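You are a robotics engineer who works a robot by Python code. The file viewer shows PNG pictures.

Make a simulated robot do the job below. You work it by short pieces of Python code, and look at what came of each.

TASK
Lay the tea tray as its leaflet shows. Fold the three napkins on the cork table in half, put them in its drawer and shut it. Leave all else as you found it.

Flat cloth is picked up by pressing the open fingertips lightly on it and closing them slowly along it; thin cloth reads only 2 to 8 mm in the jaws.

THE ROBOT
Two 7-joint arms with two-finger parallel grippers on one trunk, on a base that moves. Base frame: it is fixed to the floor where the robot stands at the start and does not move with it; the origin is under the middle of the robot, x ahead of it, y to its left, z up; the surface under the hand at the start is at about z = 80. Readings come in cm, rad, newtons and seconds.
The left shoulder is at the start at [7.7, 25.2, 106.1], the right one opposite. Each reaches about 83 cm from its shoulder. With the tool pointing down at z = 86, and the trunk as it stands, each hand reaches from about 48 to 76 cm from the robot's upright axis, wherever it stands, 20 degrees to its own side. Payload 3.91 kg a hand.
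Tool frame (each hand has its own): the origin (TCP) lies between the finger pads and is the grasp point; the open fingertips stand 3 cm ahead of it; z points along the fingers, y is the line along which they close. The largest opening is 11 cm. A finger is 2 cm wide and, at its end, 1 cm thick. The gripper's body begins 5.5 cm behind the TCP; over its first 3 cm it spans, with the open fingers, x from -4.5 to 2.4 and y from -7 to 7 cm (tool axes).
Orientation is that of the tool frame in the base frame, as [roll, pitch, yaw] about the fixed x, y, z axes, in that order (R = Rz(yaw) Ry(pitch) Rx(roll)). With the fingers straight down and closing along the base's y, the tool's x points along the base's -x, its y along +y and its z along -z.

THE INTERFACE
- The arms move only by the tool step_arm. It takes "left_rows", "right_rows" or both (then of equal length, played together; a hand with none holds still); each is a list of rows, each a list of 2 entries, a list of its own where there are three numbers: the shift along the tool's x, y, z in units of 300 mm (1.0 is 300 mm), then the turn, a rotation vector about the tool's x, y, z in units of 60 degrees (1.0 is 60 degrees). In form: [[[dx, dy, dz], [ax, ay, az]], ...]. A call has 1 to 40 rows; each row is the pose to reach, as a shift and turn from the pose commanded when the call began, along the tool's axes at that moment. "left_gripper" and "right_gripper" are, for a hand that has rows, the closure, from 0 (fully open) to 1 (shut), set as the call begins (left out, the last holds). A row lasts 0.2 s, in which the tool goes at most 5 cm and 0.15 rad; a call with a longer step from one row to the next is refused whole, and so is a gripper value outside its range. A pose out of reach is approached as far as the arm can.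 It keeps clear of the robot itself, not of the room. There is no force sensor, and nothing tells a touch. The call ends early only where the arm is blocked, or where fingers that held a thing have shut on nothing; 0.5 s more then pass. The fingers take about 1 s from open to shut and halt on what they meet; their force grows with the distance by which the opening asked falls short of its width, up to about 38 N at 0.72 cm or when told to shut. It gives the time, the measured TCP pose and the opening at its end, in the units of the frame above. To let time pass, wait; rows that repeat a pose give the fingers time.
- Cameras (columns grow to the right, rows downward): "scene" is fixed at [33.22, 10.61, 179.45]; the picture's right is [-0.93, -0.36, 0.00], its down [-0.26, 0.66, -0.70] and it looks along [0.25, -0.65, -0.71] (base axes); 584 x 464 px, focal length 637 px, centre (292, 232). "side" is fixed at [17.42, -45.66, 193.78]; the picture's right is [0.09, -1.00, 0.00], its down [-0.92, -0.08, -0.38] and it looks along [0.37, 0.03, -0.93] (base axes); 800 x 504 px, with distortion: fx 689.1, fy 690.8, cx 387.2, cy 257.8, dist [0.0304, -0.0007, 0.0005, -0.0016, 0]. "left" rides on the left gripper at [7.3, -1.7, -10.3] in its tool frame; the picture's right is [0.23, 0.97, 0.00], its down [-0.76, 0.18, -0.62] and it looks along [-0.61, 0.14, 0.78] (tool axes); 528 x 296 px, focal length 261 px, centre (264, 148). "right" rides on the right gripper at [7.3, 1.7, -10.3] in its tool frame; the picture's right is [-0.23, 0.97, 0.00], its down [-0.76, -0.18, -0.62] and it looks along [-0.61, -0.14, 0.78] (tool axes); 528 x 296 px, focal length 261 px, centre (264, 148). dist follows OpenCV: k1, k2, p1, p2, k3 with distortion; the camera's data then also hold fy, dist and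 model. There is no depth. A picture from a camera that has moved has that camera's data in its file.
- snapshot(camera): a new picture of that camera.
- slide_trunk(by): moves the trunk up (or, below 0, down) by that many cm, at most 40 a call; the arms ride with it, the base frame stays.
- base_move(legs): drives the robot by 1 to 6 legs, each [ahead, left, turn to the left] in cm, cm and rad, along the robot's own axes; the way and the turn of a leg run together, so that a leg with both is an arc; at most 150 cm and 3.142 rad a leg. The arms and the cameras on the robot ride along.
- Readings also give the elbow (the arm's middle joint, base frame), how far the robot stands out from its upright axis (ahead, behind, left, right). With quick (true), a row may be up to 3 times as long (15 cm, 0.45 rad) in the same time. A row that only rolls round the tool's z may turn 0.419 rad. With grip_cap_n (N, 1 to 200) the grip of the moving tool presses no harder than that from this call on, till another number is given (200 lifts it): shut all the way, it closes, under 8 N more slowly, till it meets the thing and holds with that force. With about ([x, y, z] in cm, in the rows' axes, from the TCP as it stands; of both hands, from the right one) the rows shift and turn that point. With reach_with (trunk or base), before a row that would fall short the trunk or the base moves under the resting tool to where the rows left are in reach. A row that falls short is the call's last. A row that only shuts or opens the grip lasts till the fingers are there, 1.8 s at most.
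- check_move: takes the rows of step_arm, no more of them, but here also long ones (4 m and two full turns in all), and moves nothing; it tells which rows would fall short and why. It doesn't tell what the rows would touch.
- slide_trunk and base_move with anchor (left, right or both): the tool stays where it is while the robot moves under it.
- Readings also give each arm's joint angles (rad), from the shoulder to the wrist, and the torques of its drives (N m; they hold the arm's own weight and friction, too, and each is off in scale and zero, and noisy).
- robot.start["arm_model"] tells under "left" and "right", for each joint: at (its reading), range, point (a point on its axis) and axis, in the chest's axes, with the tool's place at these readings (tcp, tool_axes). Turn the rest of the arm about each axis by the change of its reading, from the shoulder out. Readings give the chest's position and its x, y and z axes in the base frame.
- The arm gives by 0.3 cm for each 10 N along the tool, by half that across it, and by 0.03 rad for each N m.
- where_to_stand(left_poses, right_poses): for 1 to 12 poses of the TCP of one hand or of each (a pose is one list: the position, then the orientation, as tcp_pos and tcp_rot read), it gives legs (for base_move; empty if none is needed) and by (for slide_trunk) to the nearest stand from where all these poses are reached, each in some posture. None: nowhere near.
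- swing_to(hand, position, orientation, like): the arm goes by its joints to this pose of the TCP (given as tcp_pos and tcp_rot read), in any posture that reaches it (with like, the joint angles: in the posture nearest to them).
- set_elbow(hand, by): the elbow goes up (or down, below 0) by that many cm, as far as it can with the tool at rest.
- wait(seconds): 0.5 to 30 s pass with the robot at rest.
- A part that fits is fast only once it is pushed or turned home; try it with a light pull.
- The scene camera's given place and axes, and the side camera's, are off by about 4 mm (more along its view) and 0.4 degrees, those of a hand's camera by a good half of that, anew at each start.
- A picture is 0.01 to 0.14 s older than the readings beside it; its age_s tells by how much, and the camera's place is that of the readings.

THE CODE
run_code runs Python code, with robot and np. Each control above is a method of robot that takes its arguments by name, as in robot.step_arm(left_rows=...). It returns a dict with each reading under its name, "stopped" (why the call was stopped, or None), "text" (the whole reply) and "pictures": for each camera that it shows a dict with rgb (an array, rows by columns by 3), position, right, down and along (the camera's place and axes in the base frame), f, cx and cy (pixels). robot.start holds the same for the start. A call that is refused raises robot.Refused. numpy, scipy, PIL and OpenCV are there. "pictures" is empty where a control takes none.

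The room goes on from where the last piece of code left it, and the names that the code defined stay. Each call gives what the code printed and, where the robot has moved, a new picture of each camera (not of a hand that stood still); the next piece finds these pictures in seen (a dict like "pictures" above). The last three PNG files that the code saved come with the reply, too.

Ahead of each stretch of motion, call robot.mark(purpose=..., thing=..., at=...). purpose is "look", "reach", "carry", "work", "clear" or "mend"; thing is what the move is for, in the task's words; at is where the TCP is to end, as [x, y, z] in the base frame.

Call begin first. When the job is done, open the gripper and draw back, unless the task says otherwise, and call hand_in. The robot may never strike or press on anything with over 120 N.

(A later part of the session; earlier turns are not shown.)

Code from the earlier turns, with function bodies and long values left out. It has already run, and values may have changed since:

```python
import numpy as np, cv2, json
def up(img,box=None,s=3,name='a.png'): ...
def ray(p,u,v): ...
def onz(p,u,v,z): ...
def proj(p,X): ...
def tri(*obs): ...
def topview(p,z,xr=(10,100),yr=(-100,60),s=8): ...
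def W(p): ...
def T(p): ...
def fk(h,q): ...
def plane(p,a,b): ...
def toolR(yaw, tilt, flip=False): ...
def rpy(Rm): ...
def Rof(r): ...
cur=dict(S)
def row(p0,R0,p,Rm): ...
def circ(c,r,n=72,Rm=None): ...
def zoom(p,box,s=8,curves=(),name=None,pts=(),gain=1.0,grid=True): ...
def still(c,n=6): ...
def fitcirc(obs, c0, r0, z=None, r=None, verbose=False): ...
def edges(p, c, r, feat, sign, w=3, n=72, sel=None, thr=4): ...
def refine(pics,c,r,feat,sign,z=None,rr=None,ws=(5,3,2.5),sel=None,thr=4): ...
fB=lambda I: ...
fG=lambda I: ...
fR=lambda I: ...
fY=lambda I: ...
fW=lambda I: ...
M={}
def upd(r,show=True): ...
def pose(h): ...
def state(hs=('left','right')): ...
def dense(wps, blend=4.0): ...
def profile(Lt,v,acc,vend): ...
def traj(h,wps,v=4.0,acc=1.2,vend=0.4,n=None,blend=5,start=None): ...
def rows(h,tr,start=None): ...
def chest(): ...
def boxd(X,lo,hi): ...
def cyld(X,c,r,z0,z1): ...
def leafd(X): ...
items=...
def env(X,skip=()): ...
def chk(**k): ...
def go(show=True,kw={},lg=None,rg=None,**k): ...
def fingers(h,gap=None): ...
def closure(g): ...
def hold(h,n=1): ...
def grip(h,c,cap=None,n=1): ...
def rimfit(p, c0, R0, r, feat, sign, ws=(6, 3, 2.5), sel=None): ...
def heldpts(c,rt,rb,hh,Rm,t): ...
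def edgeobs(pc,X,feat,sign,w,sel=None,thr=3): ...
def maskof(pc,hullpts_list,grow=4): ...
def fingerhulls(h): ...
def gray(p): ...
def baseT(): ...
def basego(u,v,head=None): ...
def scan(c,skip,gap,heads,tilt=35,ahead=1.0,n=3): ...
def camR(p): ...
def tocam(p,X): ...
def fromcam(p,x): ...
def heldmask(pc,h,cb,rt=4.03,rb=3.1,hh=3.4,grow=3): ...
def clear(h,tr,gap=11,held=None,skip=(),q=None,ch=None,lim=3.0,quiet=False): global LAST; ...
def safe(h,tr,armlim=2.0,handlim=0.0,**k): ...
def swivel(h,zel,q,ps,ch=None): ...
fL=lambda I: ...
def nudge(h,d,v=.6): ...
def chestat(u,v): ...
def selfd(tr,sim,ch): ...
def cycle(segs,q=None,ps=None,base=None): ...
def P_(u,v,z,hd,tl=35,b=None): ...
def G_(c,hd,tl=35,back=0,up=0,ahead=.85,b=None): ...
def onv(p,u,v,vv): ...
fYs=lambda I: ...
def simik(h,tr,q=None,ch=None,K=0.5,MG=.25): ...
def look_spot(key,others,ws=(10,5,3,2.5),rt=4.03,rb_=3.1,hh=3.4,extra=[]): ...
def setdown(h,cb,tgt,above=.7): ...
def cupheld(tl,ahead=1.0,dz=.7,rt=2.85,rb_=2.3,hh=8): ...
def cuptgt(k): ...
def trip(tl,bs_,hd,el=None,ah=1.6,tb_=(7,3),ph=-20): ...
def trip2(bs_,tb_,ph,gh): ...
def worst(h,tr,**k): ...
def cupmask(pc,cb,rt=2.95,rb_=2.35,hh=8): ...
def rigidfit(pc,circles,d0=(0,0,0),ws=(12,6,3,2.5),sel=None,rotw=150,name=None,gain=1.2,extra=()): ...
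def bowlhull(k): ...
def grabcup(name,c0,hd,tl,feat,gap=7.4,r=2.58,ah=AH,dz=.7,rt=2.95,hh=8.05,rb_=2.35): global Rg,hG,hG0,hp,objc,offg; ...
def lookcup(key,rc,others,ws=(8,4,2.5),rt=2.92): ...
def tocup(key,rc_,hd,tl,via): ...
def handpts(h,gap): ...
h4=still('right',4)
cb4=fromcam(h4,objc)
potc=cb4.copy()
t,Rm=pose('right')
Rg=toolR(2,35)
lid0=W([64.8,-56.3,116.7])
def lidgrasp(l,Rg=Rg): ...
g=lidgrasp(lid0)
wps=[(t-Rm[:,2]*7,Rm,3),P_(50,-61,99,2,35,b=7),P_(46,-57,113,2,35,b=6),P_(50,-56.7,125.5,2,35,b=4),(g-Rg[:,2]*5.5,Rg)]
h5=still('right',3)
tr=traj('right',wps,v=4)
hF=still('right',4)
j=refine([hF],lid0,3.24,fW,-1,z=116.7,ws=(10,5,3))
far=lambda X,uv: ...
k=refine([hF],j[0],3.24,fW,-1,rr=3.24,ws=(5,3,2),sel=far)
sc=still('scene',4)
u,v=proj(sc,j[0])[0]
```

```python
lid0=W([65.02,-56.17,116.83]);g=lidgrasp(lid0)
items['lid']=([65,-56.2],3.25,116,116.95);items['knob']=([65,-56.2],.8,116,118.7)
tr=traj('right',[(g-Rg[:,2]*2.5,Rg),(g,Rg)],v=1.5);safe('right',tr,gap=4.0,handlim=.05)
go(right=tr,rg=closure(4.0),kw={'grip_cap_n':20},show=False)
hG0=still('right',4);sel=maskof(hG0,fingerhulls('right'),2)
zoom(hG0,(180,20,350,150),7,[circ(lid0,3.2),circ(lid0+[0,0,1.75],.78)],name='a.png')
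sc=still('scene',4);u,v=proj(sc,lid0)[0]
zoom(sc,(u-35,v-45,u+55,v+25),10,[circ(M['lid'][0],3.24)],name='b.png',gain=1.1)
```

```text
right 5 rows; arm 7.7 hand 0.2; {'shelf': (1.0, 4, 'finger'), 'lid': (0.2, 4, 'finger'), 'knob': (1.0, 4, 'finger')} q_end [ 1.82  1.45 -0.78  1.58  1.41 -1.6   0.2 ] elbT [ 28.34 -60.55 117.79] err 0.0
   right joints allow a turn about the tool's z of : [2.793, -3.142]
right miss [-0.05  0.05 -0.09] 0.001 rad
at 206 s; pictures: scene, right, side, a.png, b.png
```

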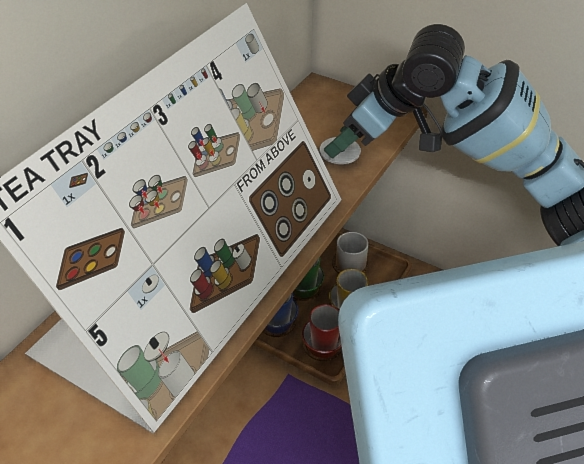

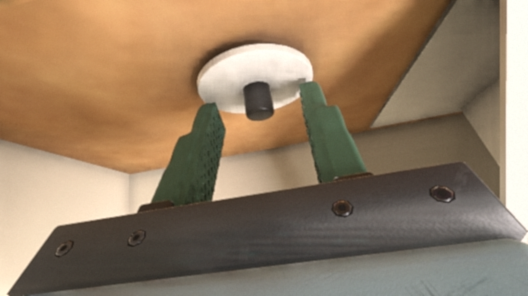

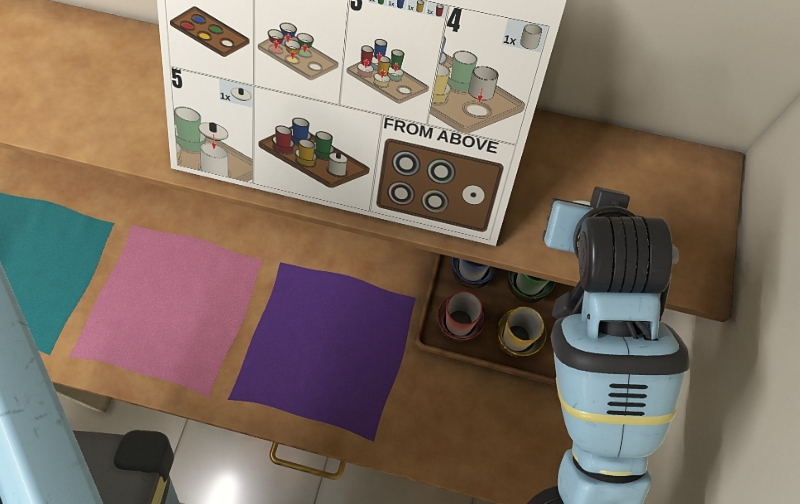

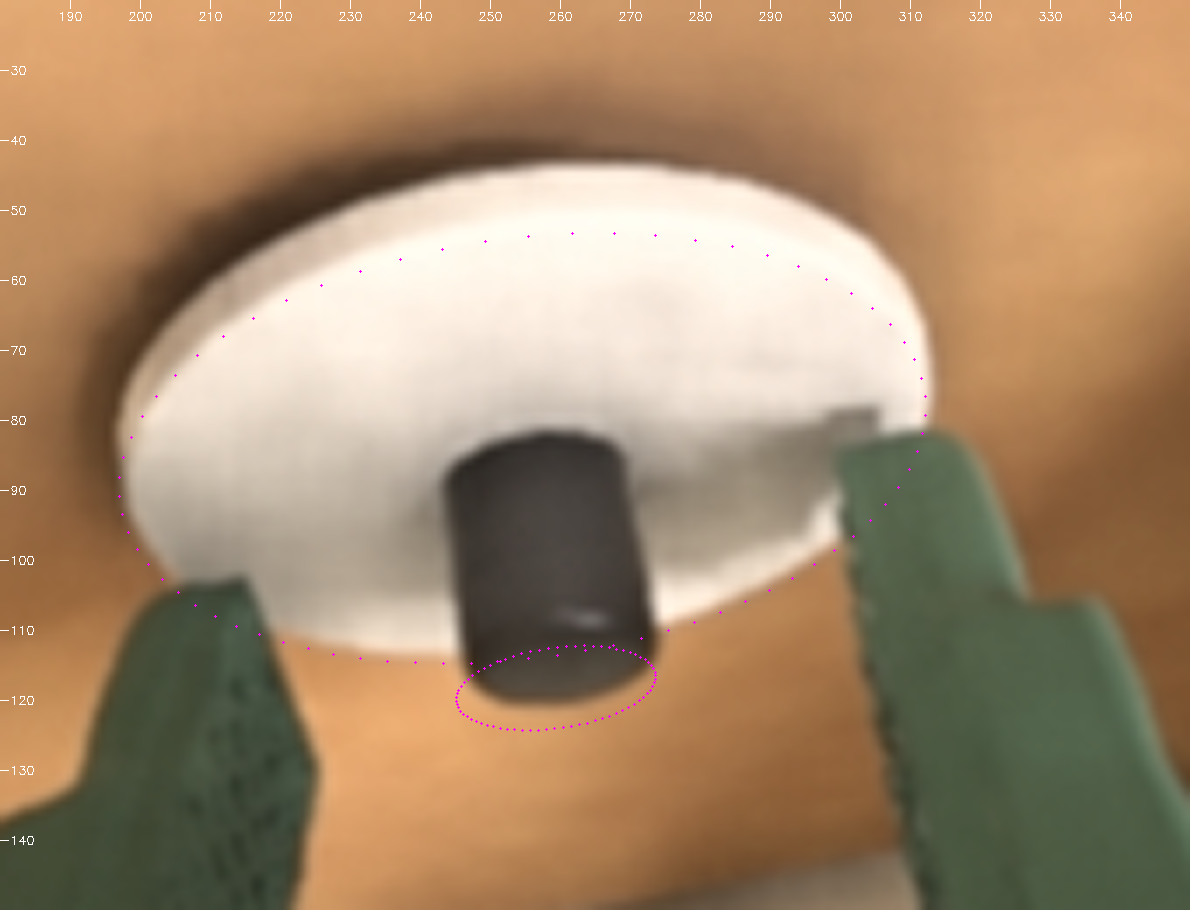

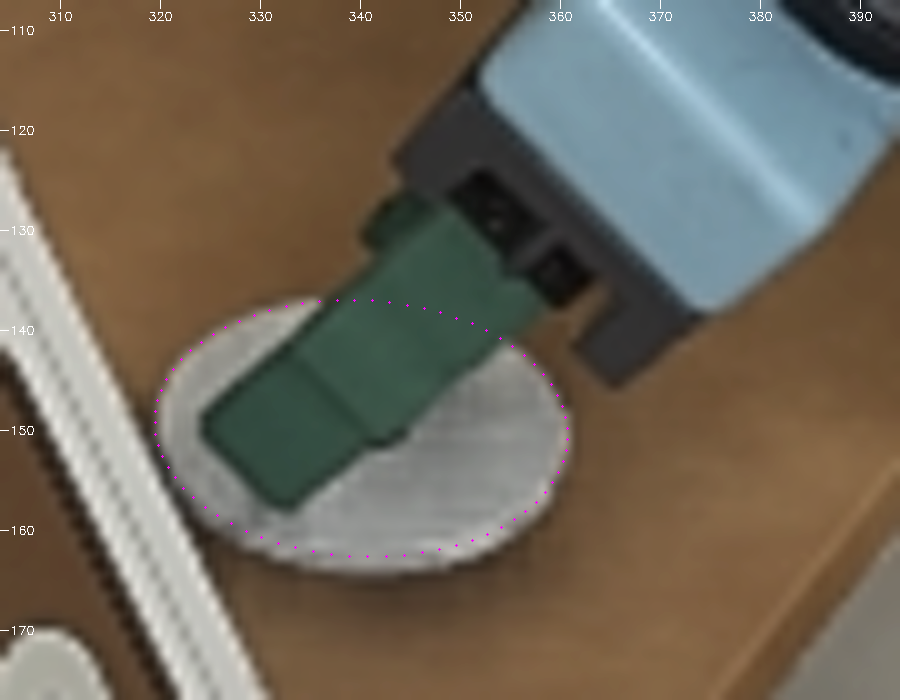

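```python
def topedge(pc,c,r,bad):
    return edges(pc,c,r,fW,-1,3,sel=lambda X,uv:(T(X)[0]>T(c)[0]-.3) and not bad(uv),thr=4)
c=lid0-[0,0,.15];r=3.22
for it in range(3):
    e1=topedge(hF,c,r,lambda uv:250<uv[0]<277)
    e2=topedge(hG0,c,r,lambda uv:(243<uv[0]<277) or (203<uv[0]<222 and uv[1]>100) or (uv[0]>290 and uv[1]>78))
    c,r,e=fitcirc([(hF,e1),(hG0,e2)],c,r);print(T(c),r,e,len(e1),len(e2))
near=np.array([(205,71.5),(215,64),(230,57),(250,52),(270,50.5)])
c2,r2,e=fitcirc([(hF,e1),(hG0,np.vstack([e2,near]))],c,r);print(T(c2),r2,e)
t,Rm=pose('right');print('tool',Rm.T@(c2-t),'TCP',T(t),'lowest corner',T(t+Rm@[1,0,2.8]))
zoom(sc,(u-35,v-45,u+55,v+25),10,[circ(c2,3.24)],pts=[t+Rm@[x,3,2.8] for x in(-1,1)]+[t+Rm@[x,2,2.8] for x in(-1,1)],name='b.png',gain=1.1)
zoom(hG0,(180,20,350,150),7,[circ(c2,r2),circ(c2+[0,0,1.75],.76),circ(c2,.76)],pts=[t+Rm@[x,y,2.8] for x in(-1,1) for y in(-2.2,1.8)],name='a.png')
```

```text
[ 65.47 -56.2  116.49] 3.3021473918363387 0.016067351137086572 29 13
[ 65.46 -56.2  116.49] 3.2993241509491225 0.016255523450435565 29 12
[ 65.46 -56.21 116.49] 3.3000502541923384 0.015874771243428454 29 12
[ 65.44 -56.21 116.49] 3.3140547299287286 0.017039311774413094
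tool [ 0.85 -0.3   3.68] TCP [ 64.01 -55.96 119.99] lowest corner [ 64.8  -55.93 117.12]
at 206 s; pictures: b.png, a.png
```

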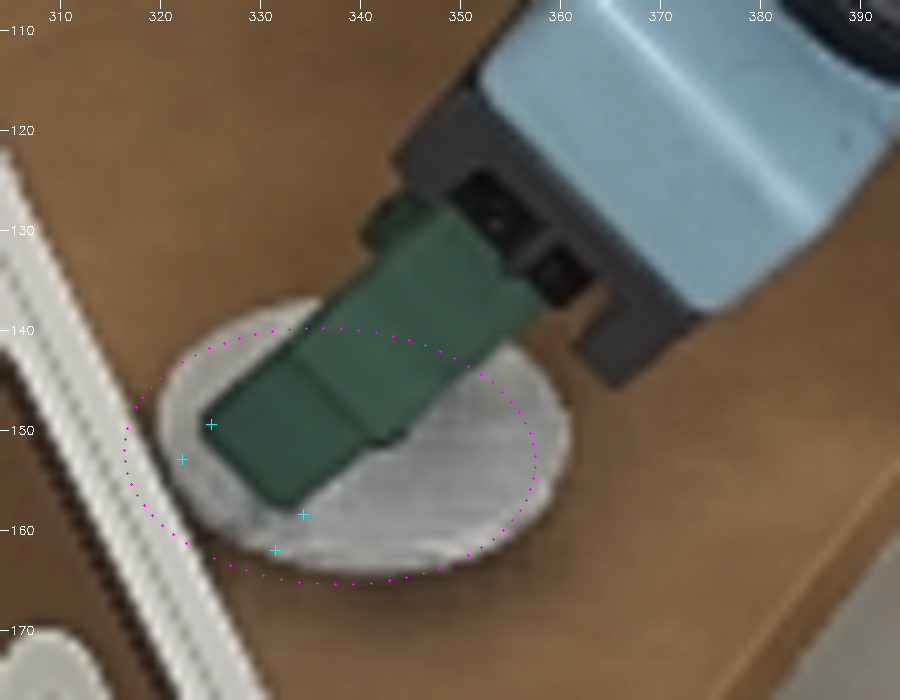

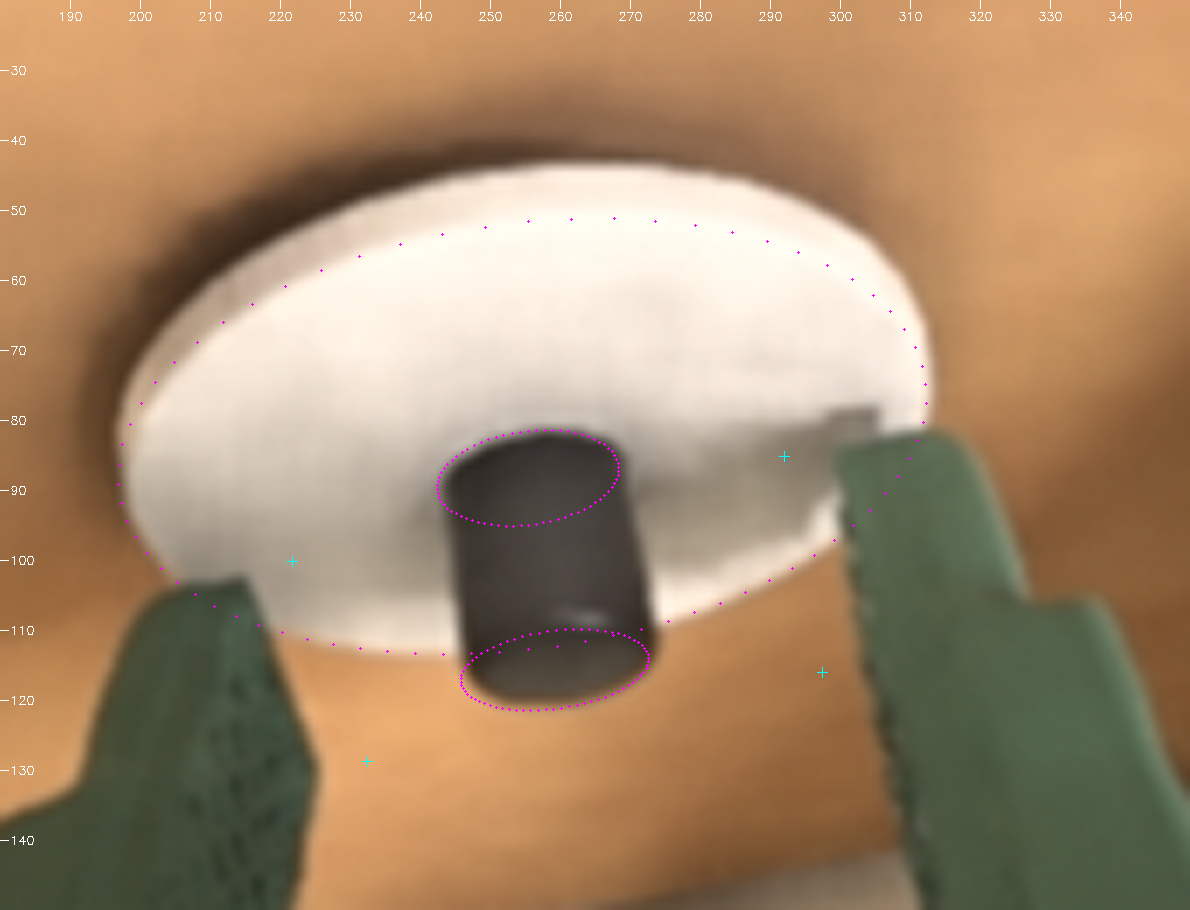

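```python
nudge('right',W([.42,-.08,0])+[0,0,-.27],v=.5)
hG0=still('right',3)
grip('right',1.0,cap=20);hG=still('right',4);t,Rm=pose('right')
print('px shift on closing',cv2.phaseCorrelate(gray(hG0)[30:80,190:320],gray(hG)[30:80,190:320]))
zoom(hG,(180,20,350,150),7,[circ(c2,r2),circ(c2-[0,0,.37],r2),circ(c2+[0,0,1.7],.76)],name='a.png');print(Rm.T@(c2-t))
```

```text
right joints allow a turn about the tool's z of : [2.793, -3.142]
right miss [0.03 0.01 0.04] 0.000 rad
gap 1.46 None
px shift on closing ((-0.5686461058974288, -0.11390070881222769), 1.198156315414994)
[ 1.1  -0.16  3.22]
at 208 s; pictures: scene, right, side, a.png
```

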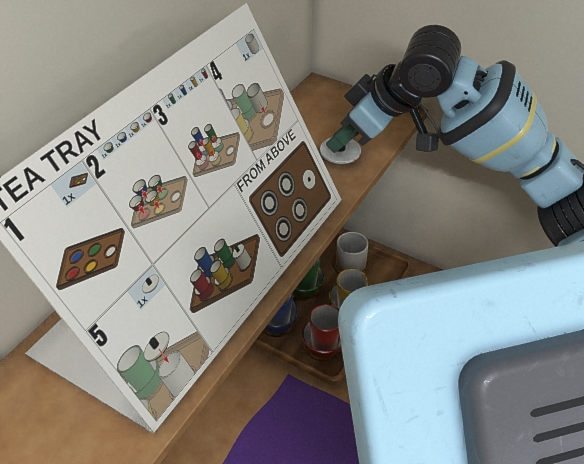

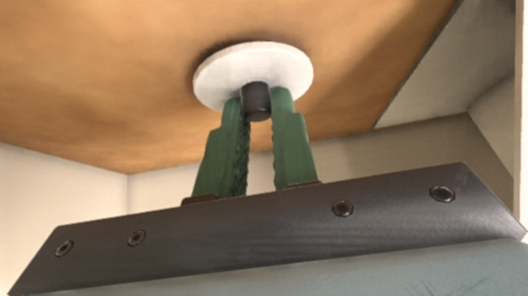

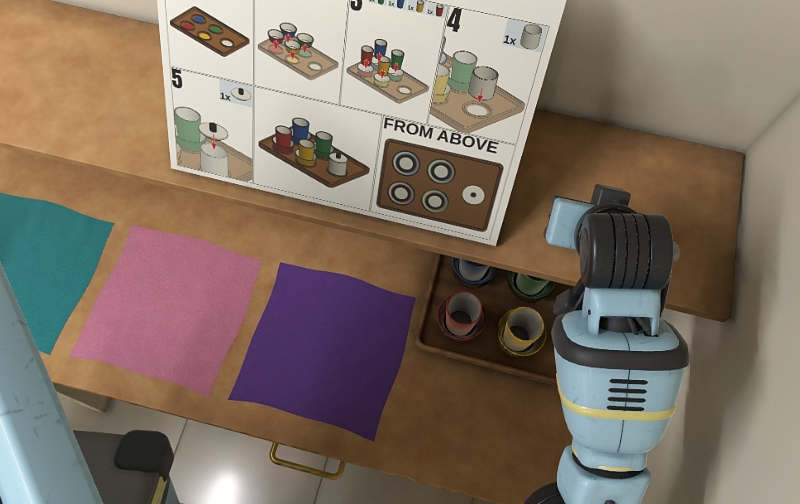

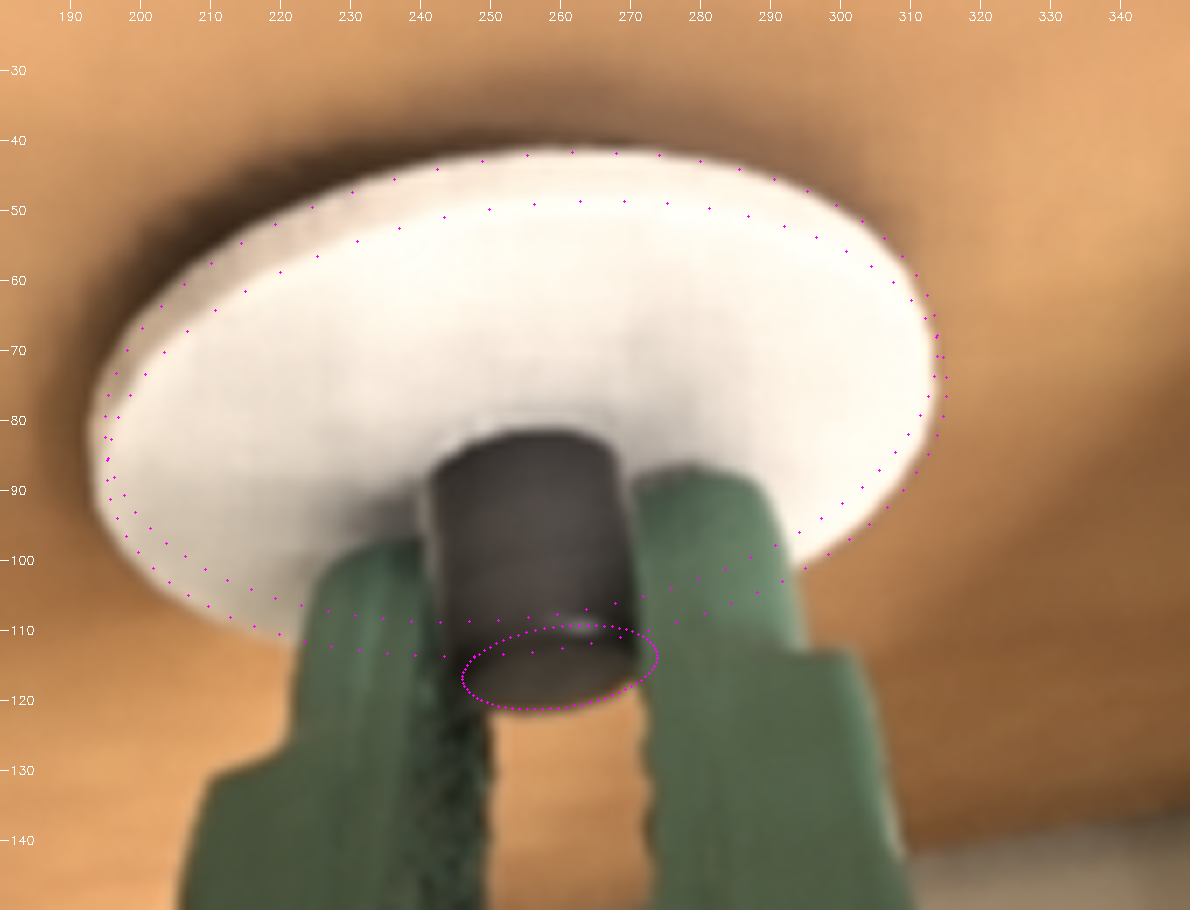

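```python
t,Rm=pose('right');offg=np.array([1.1,-.25,3.22]);cb=t+Rm@offg;objc=tocam(hG,cb);hp=heldpts(cb,3.3,2.8,1.1,Rm,t)
items.pop('lid',None);items.pop('knob',None)
potc=W([64.95,-65.72,86.6])
fin=potc+[0,0,2.2]-Rg@offg
wps=[(t+[0,0,3.5],Rm,2),P_(48,-57,124,2,35,b=4),P_(45,-58,112,2,35,b=6),P_(49,-63,100,2,35,b=6),(fin+W([-2,0,0])+[0,0,3.5],Rg,3),(fin,Rg)]
tr=traj('right',wps,v=3.6)
safe('right',tr,gap=1.5,held=hp,handlim=-.4);print(worst('right',tr,gap=1.5,held=hp))
clear('right',tr[3:],gap=1.5,held=hp);print(T(fin))
```

```text
right 20 rows; arm 2.6 hand 0.4; {'shelf': (0.4, 0, 'held'), 't pot': (1.0, 19, 'held')} q_end [ 1.89  1.61 -1.76  1.42  1.68 -0.68 -0.1 ] elbT [ 23.65 -61.93 116.  ] err 0.0
    0.7 0.215 arm 2.6 [ 1.84  1.61 -1.72  1.42  1.68 -0.68 -0.1 ] [ 23.67 -61.93 116.05]
    0.3 0.5 arm 2.6 [ 1.9   1.61 -1.77  1.42  1.68 -0.68 -0.1 ] [ 23.65 -61.93 115.98]
    0.15 0.8 arm 2.6 [ 1.9   1.61 -1.77  1.42  1.68 -0.68 -0.1 ] [ 23.65 -61.93 115.98]
2.586182336198469
right 17 rows; arm 2.6 hand 1.0; {'shelf': (2.6, 14, 'wrist'), 't pot': (1.0, 16, 'held')} q_end [ 1.85  1.61 -1.73  1.42  1.68 -0.68 -0.1 ] elbT [ 23.67 -61.93 116.04] err 0.0
[ 64.   -65.5   92.07]
at 208 s; pictures: scene, side
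```

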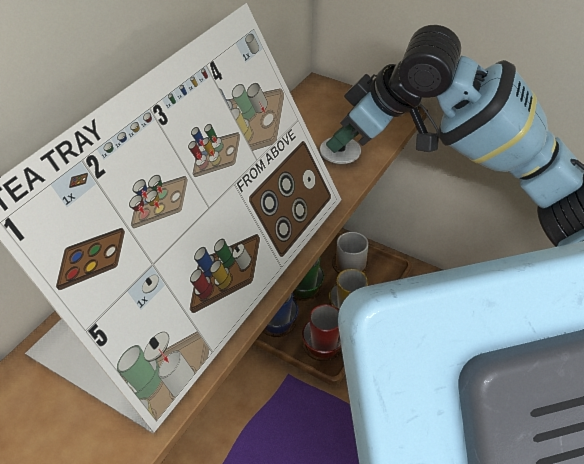

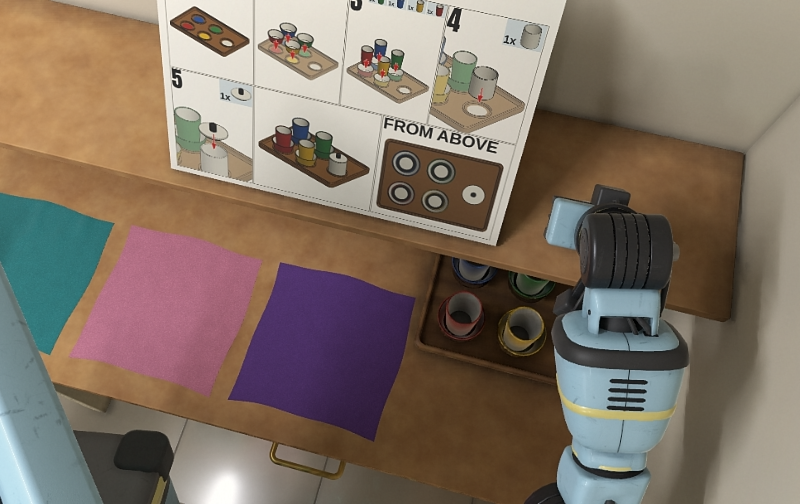

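```python
wps=[(t+[0,0,3.5],Rm,2),P_(48,-57,124,2,35,b=4),P_(45,-58,112,2,35,b=6),P_(49,-63.5,97,2,35,b=6),(fin+W([-3,0,0])+[0,0,1.6],Rg,2.5),(fin,Rg)]
tr=traj('right',wps,v=3.6)
safe('right',tr,gap=1.5,held=hp,armlim=3,handlim=0)
robot.mark(purpose='carry',thing='lid',at=(fin-[0,0,1.8]).tolist())
go(right=tr)
hL=still('right',4);cb=fromcam(hL,objc);print(T(cb))
print('slip',cv2.phaseCorrelate(gray(hG)[70:125,235:285],gray(hL)[70:125,235:285]))
zoom(hL,(170,0,340,140),7,[circ(cb,3.31),circ(potc,3.16),circ(potc,2.82)],name='a.png',gain=1.2)
sc=still('scene',4);u,v=proj(sc,potc)[0]
zoom(sc,(u-40,v-45,u+40,v+35),11,[],name='b.png',gain=1.3)
```

```text
right 21 rows; arm 3.2 hand 0.3; {'shelf': (0.3, 0, 'held'), 't pot': (1.0, 20, 'held')} q_end [ 1.94  1.61 -1.81  1.42  1.68 -0.68 -0.1 ] elbT [ 23.64 -61.94 115.93] err 0.0
   right joints allow a turn about the tool's z of : [2.967, -2.793]
right miss [-0.08  0.    0.01] 0.005 rad
right T [ 63.92 -65.5   92.08] tilt 34.8 yaw(y-axis) 2.1 gap 1.46 q [ 1.91  1.61 -1.79  1.42  1.69 -0.68 -0.11] elbowT [ 23.63 -61.97 116.11]
baseT [ 6.66 -5.52] headT 9.5 chestT [ 10.55  -4.75 117.62] bow 23.6 [-42.8, 8.6] [49.0, 28.0, 65.0, 75.0] t 212.5
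[ 64.86 -65.69  88.82]
slip ((0.105484311617424, 0.011260186482399348), 0.878037862141927)
at 212 s; pictures: scene, right, side, a.png, b.png
```

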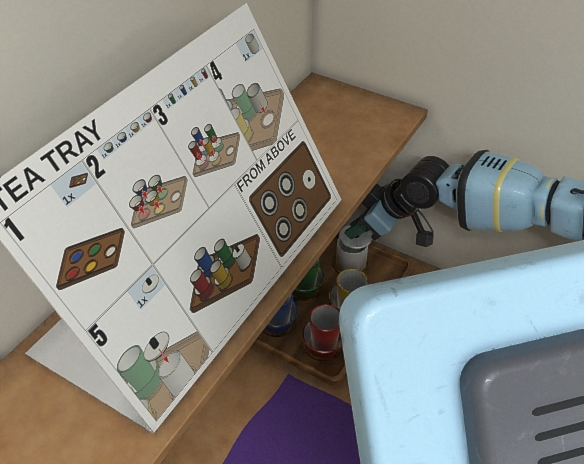

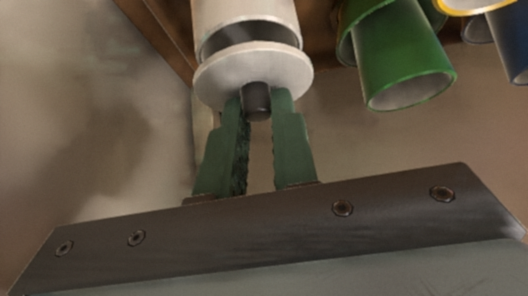

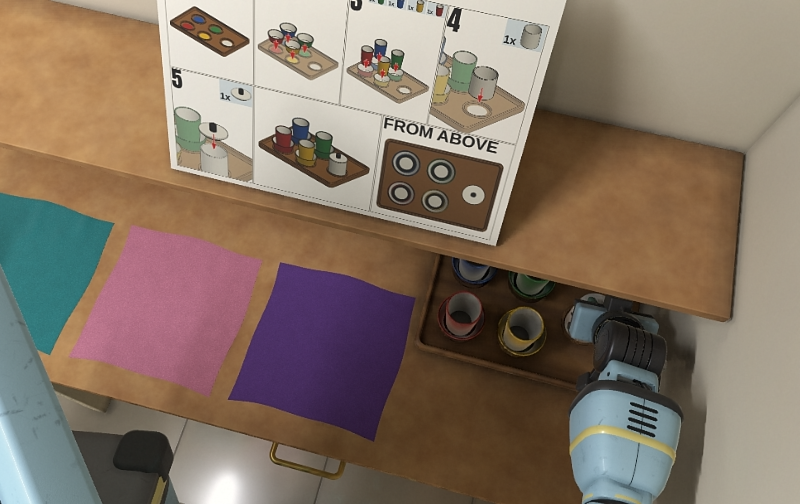

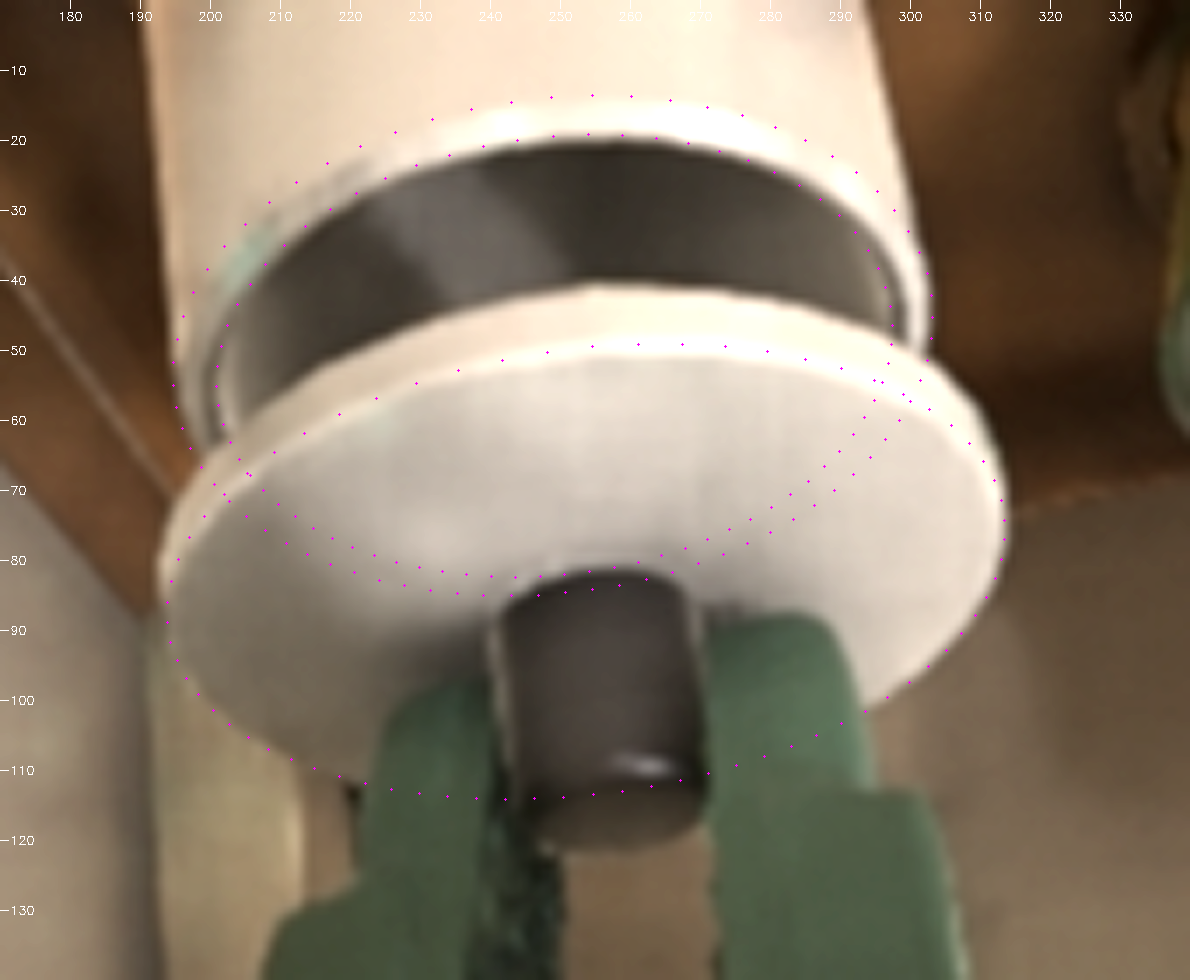

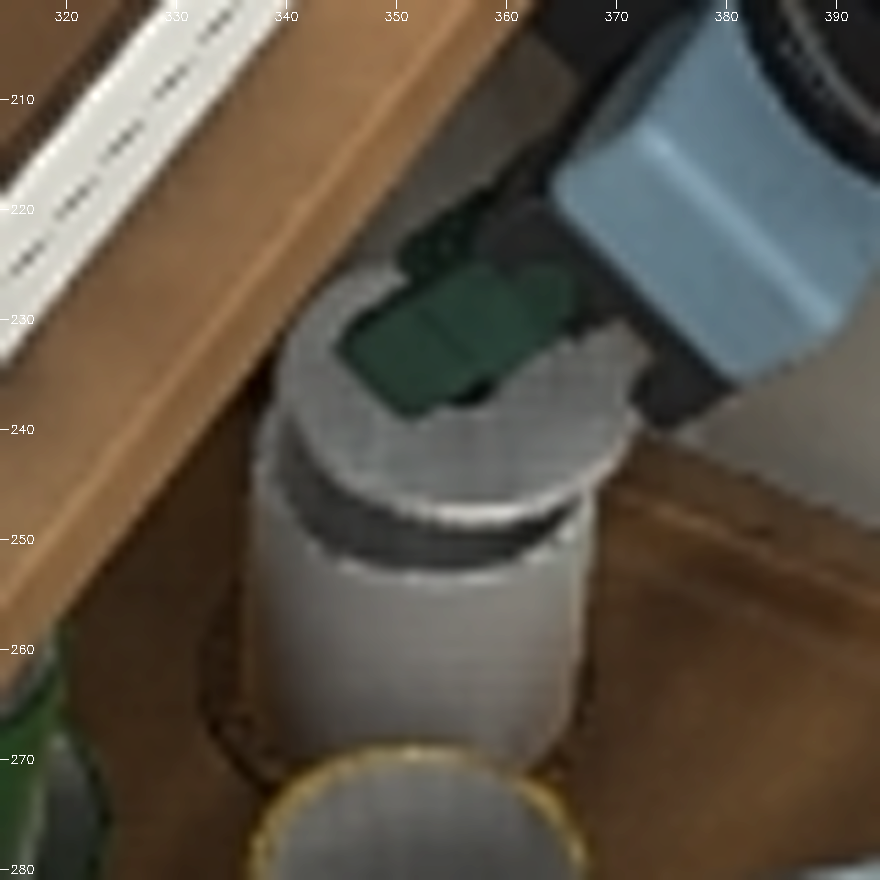

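```python
sc=still('scene',10)
def onzfit(pc,pts,z,c0,r=None):
    a=fitcirc([(pc,np.array(pts))],c0,3.2,z=z,r=r);return a
zoom(sc,(332,218,378,262),22,[circ(potc+W([-.3,-.3,0])+[0,0,.3],3.16),circ(cb+W([-.3,-.3,0])+[0,0,.3],3.27)],name='b.png',gain=1.6)
zoom(sc,(332,218,378,262),22,[],name='a.png',gain=1.6)
print(M.keys());print(M.get('pot'))
```

```text
dict_keys(['red spot', 'yellow spot', 'white spot', 'blue bowl out', 'blue bowl in', 'green cup in', 'lid', 'green spot', 'blue spot', 'blue cup', 'yellow bowl', 'red bowl', 'pot'])
(array([ 75.62,  -4.88, 123.  ]),)
at 212 s; pictures: b.png, a.png
```

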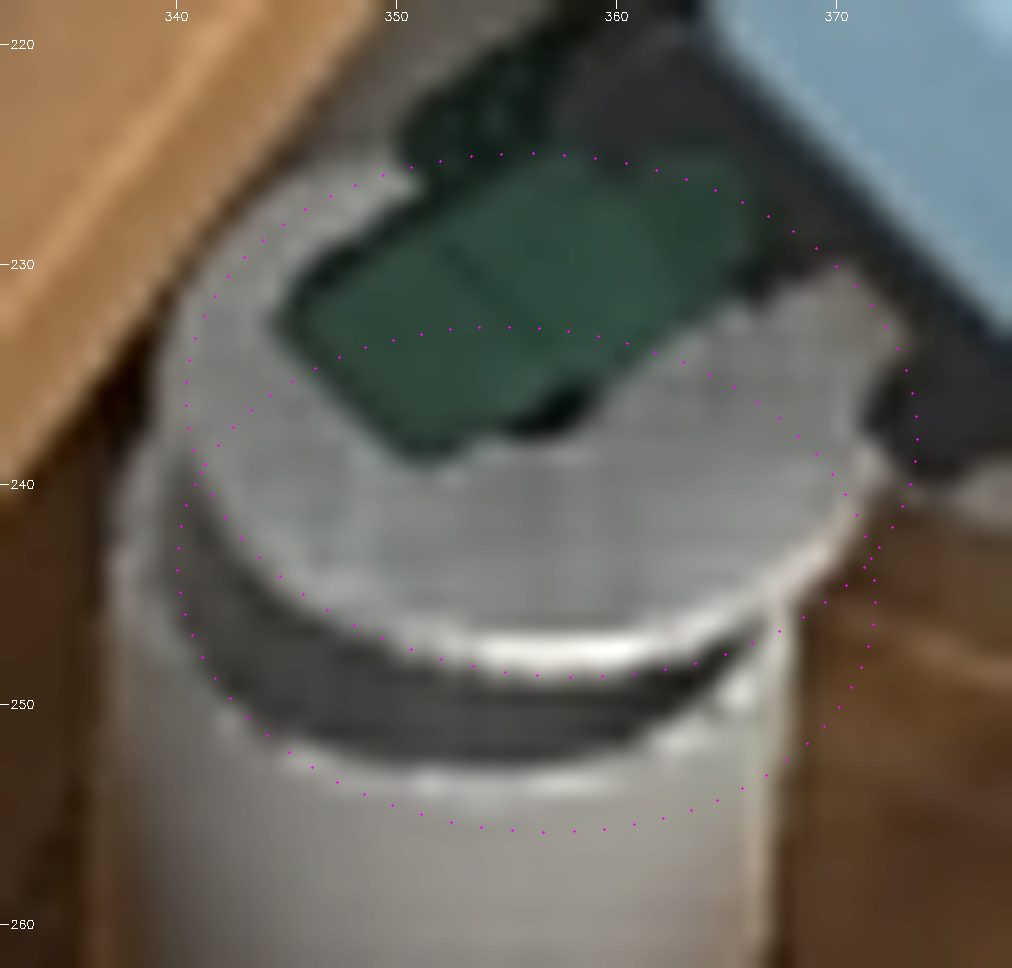

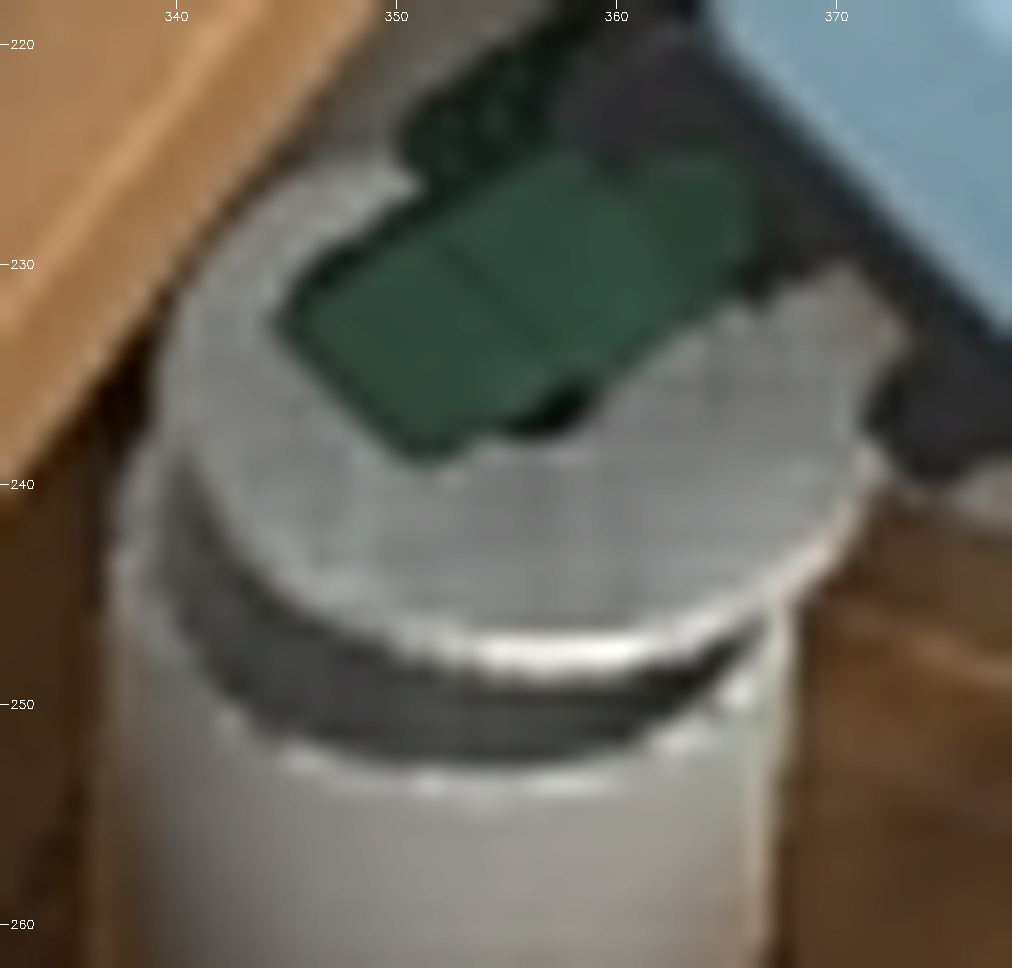

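```python
nudge('right',W([.34,-.02,0])+[0,0,-1.0],v=.55)
hL=still('right',4);cb=fromcam(hL,objc);print(T(cb))
zoom(hL,(170,0,340,140),7,[circ(cb,3.31),circ(potc,3.16),circ(potc,2.82)],name='a.png',gain=1.0)
sc=still('scene',10)
zoom(sc,(332,218,378,262),22,[circ(potc+W([.3,-.4,0])+[0,0,.5],3.16),circ(potc+W([.3,-.4,0])+[0,0,1.8],3.27)],name='b.png',gain=1.6)
```

```text
right joints allow a turn about the tool's z of : [2.967, -2.793]
right miss [ 0.   -0.09  0.02] 0.003 rad
[ 65.19 -65.8   87.85]
at 213 s; pictures: scene, right, side, a.png, b.png
```

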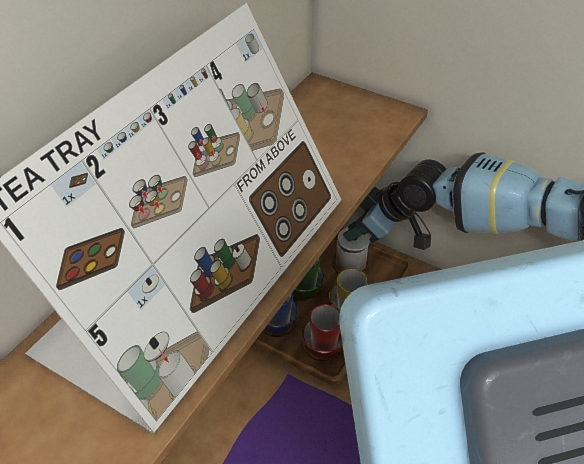

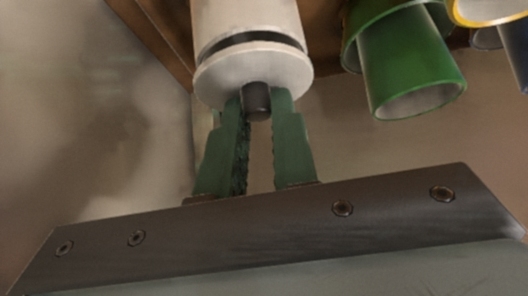

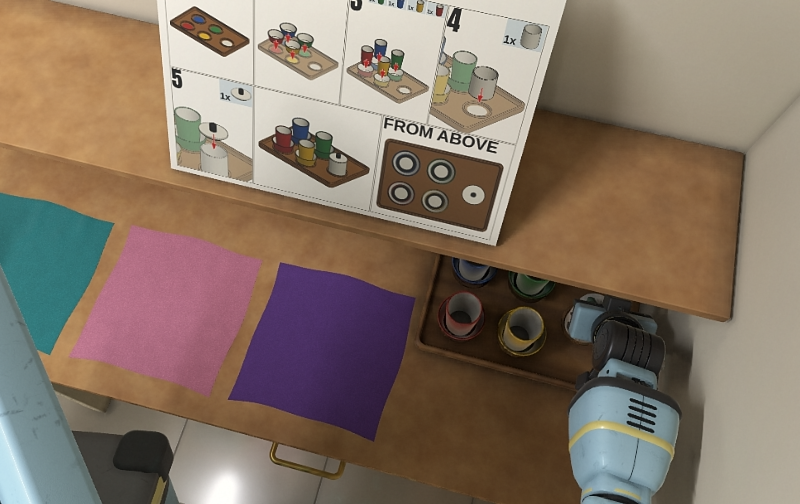

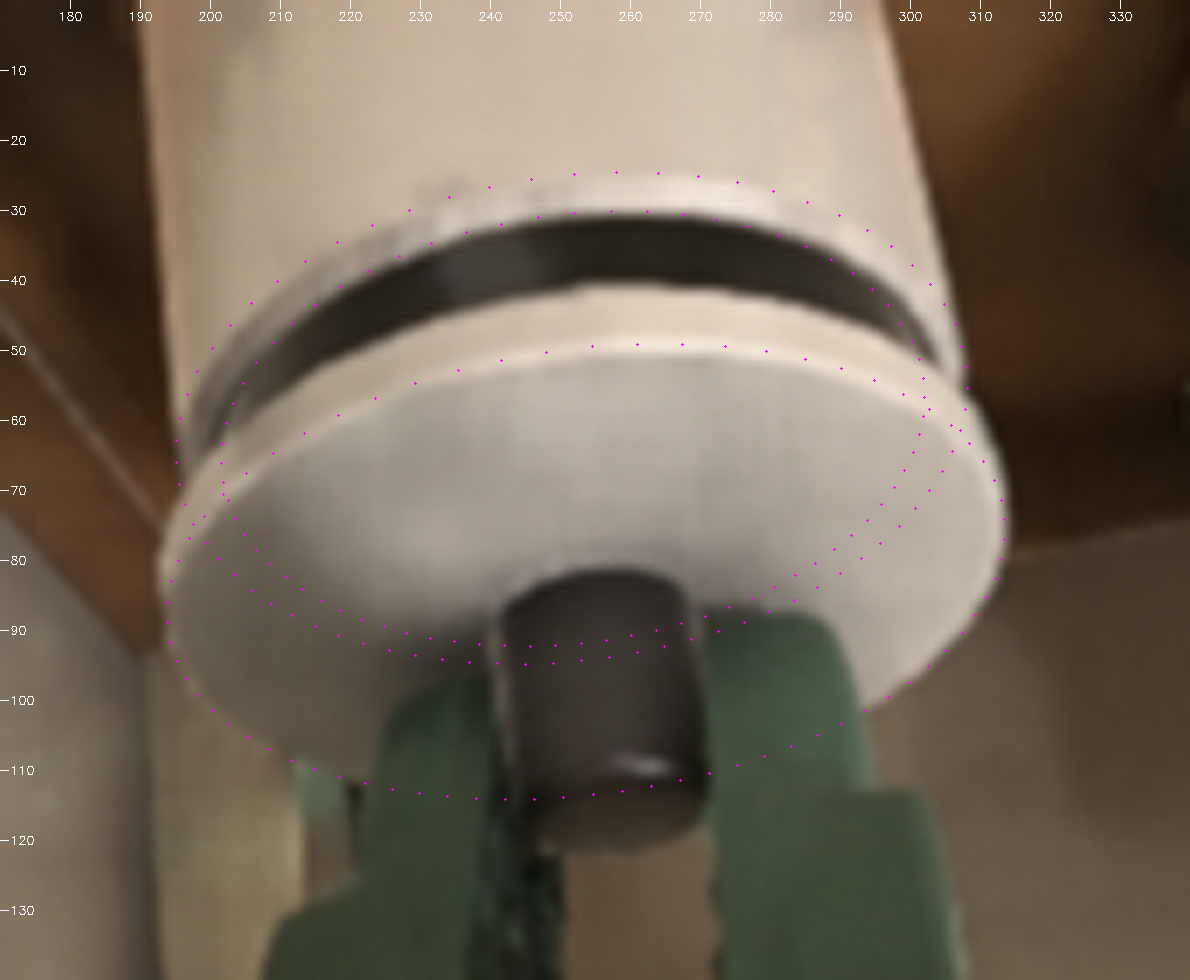

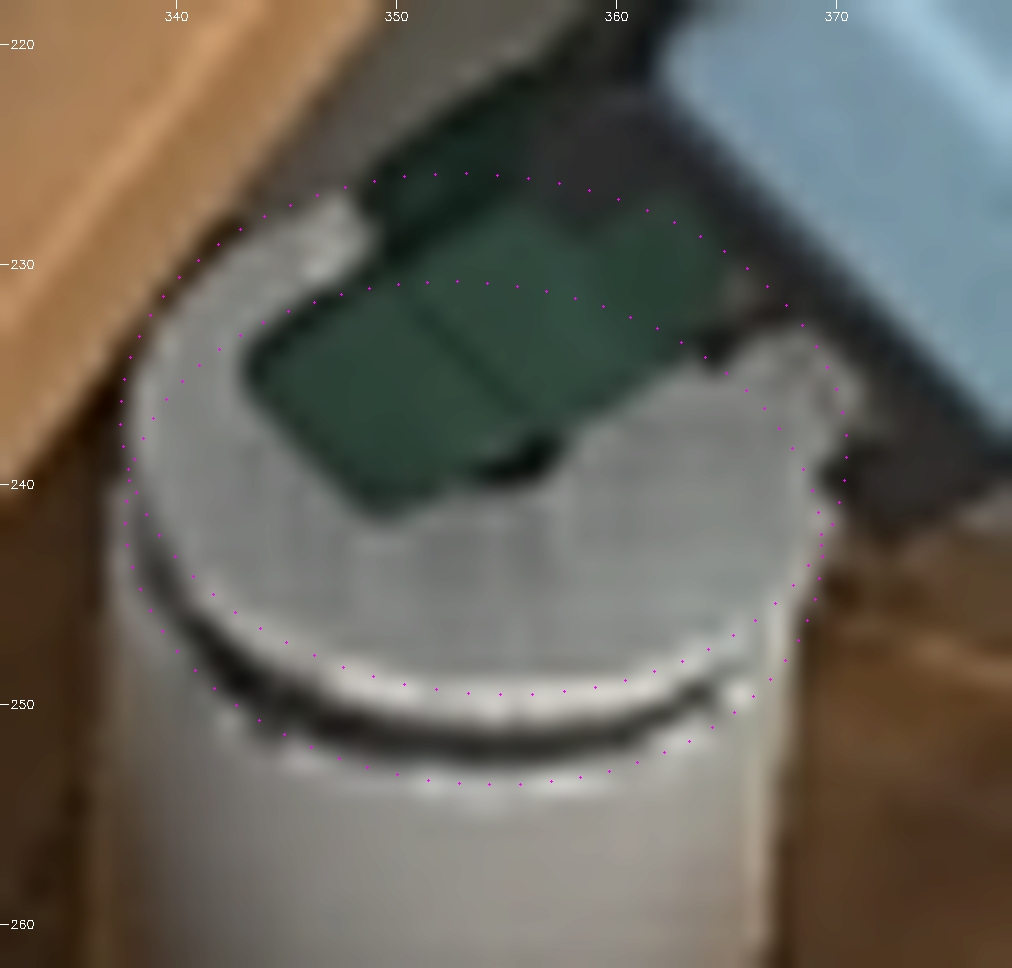

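```python
tq0=np.array(cur['right_joint torques'])
t,Rm=pose('right');d=W([.1,.08,0])
go(right=traj('right',[(t+d+[0,0,-.2],Rm,.15),(t+d+[0,0,-1.0],Rm)],v=.4,vend=.25),show=False)
hL2=still('right',4);cb=fromcam(hL2,objc);print(T(cb));print(np.round(tq0,2),np.round(cur['right_joint torques'],2))
zoom(hL2,(170,0,340,140),7,[circ(cb,3.31),circ(potc,3.16)],name='a.png',gain=1.0)
sc=still('scene',10)
zoom(sc,(332,218,378,262),22,[],name='b.png',gain=1.6)
```

```text
right joints allow a turn about the tool's z of : [3.142, -2.793]
right miss [ 0.    0.09 -0.1 ] 0.003 rad
[ 65.3  -65.63  86.77]
[ 6.9   1.19  8.62 -0.69  0.01  0.65  0.01] [ 7.11  1.72  8.65 -0.93  0.06  0.67  0.02]
at 214 s; pictures: scene, right, side, a.png, b.png
```

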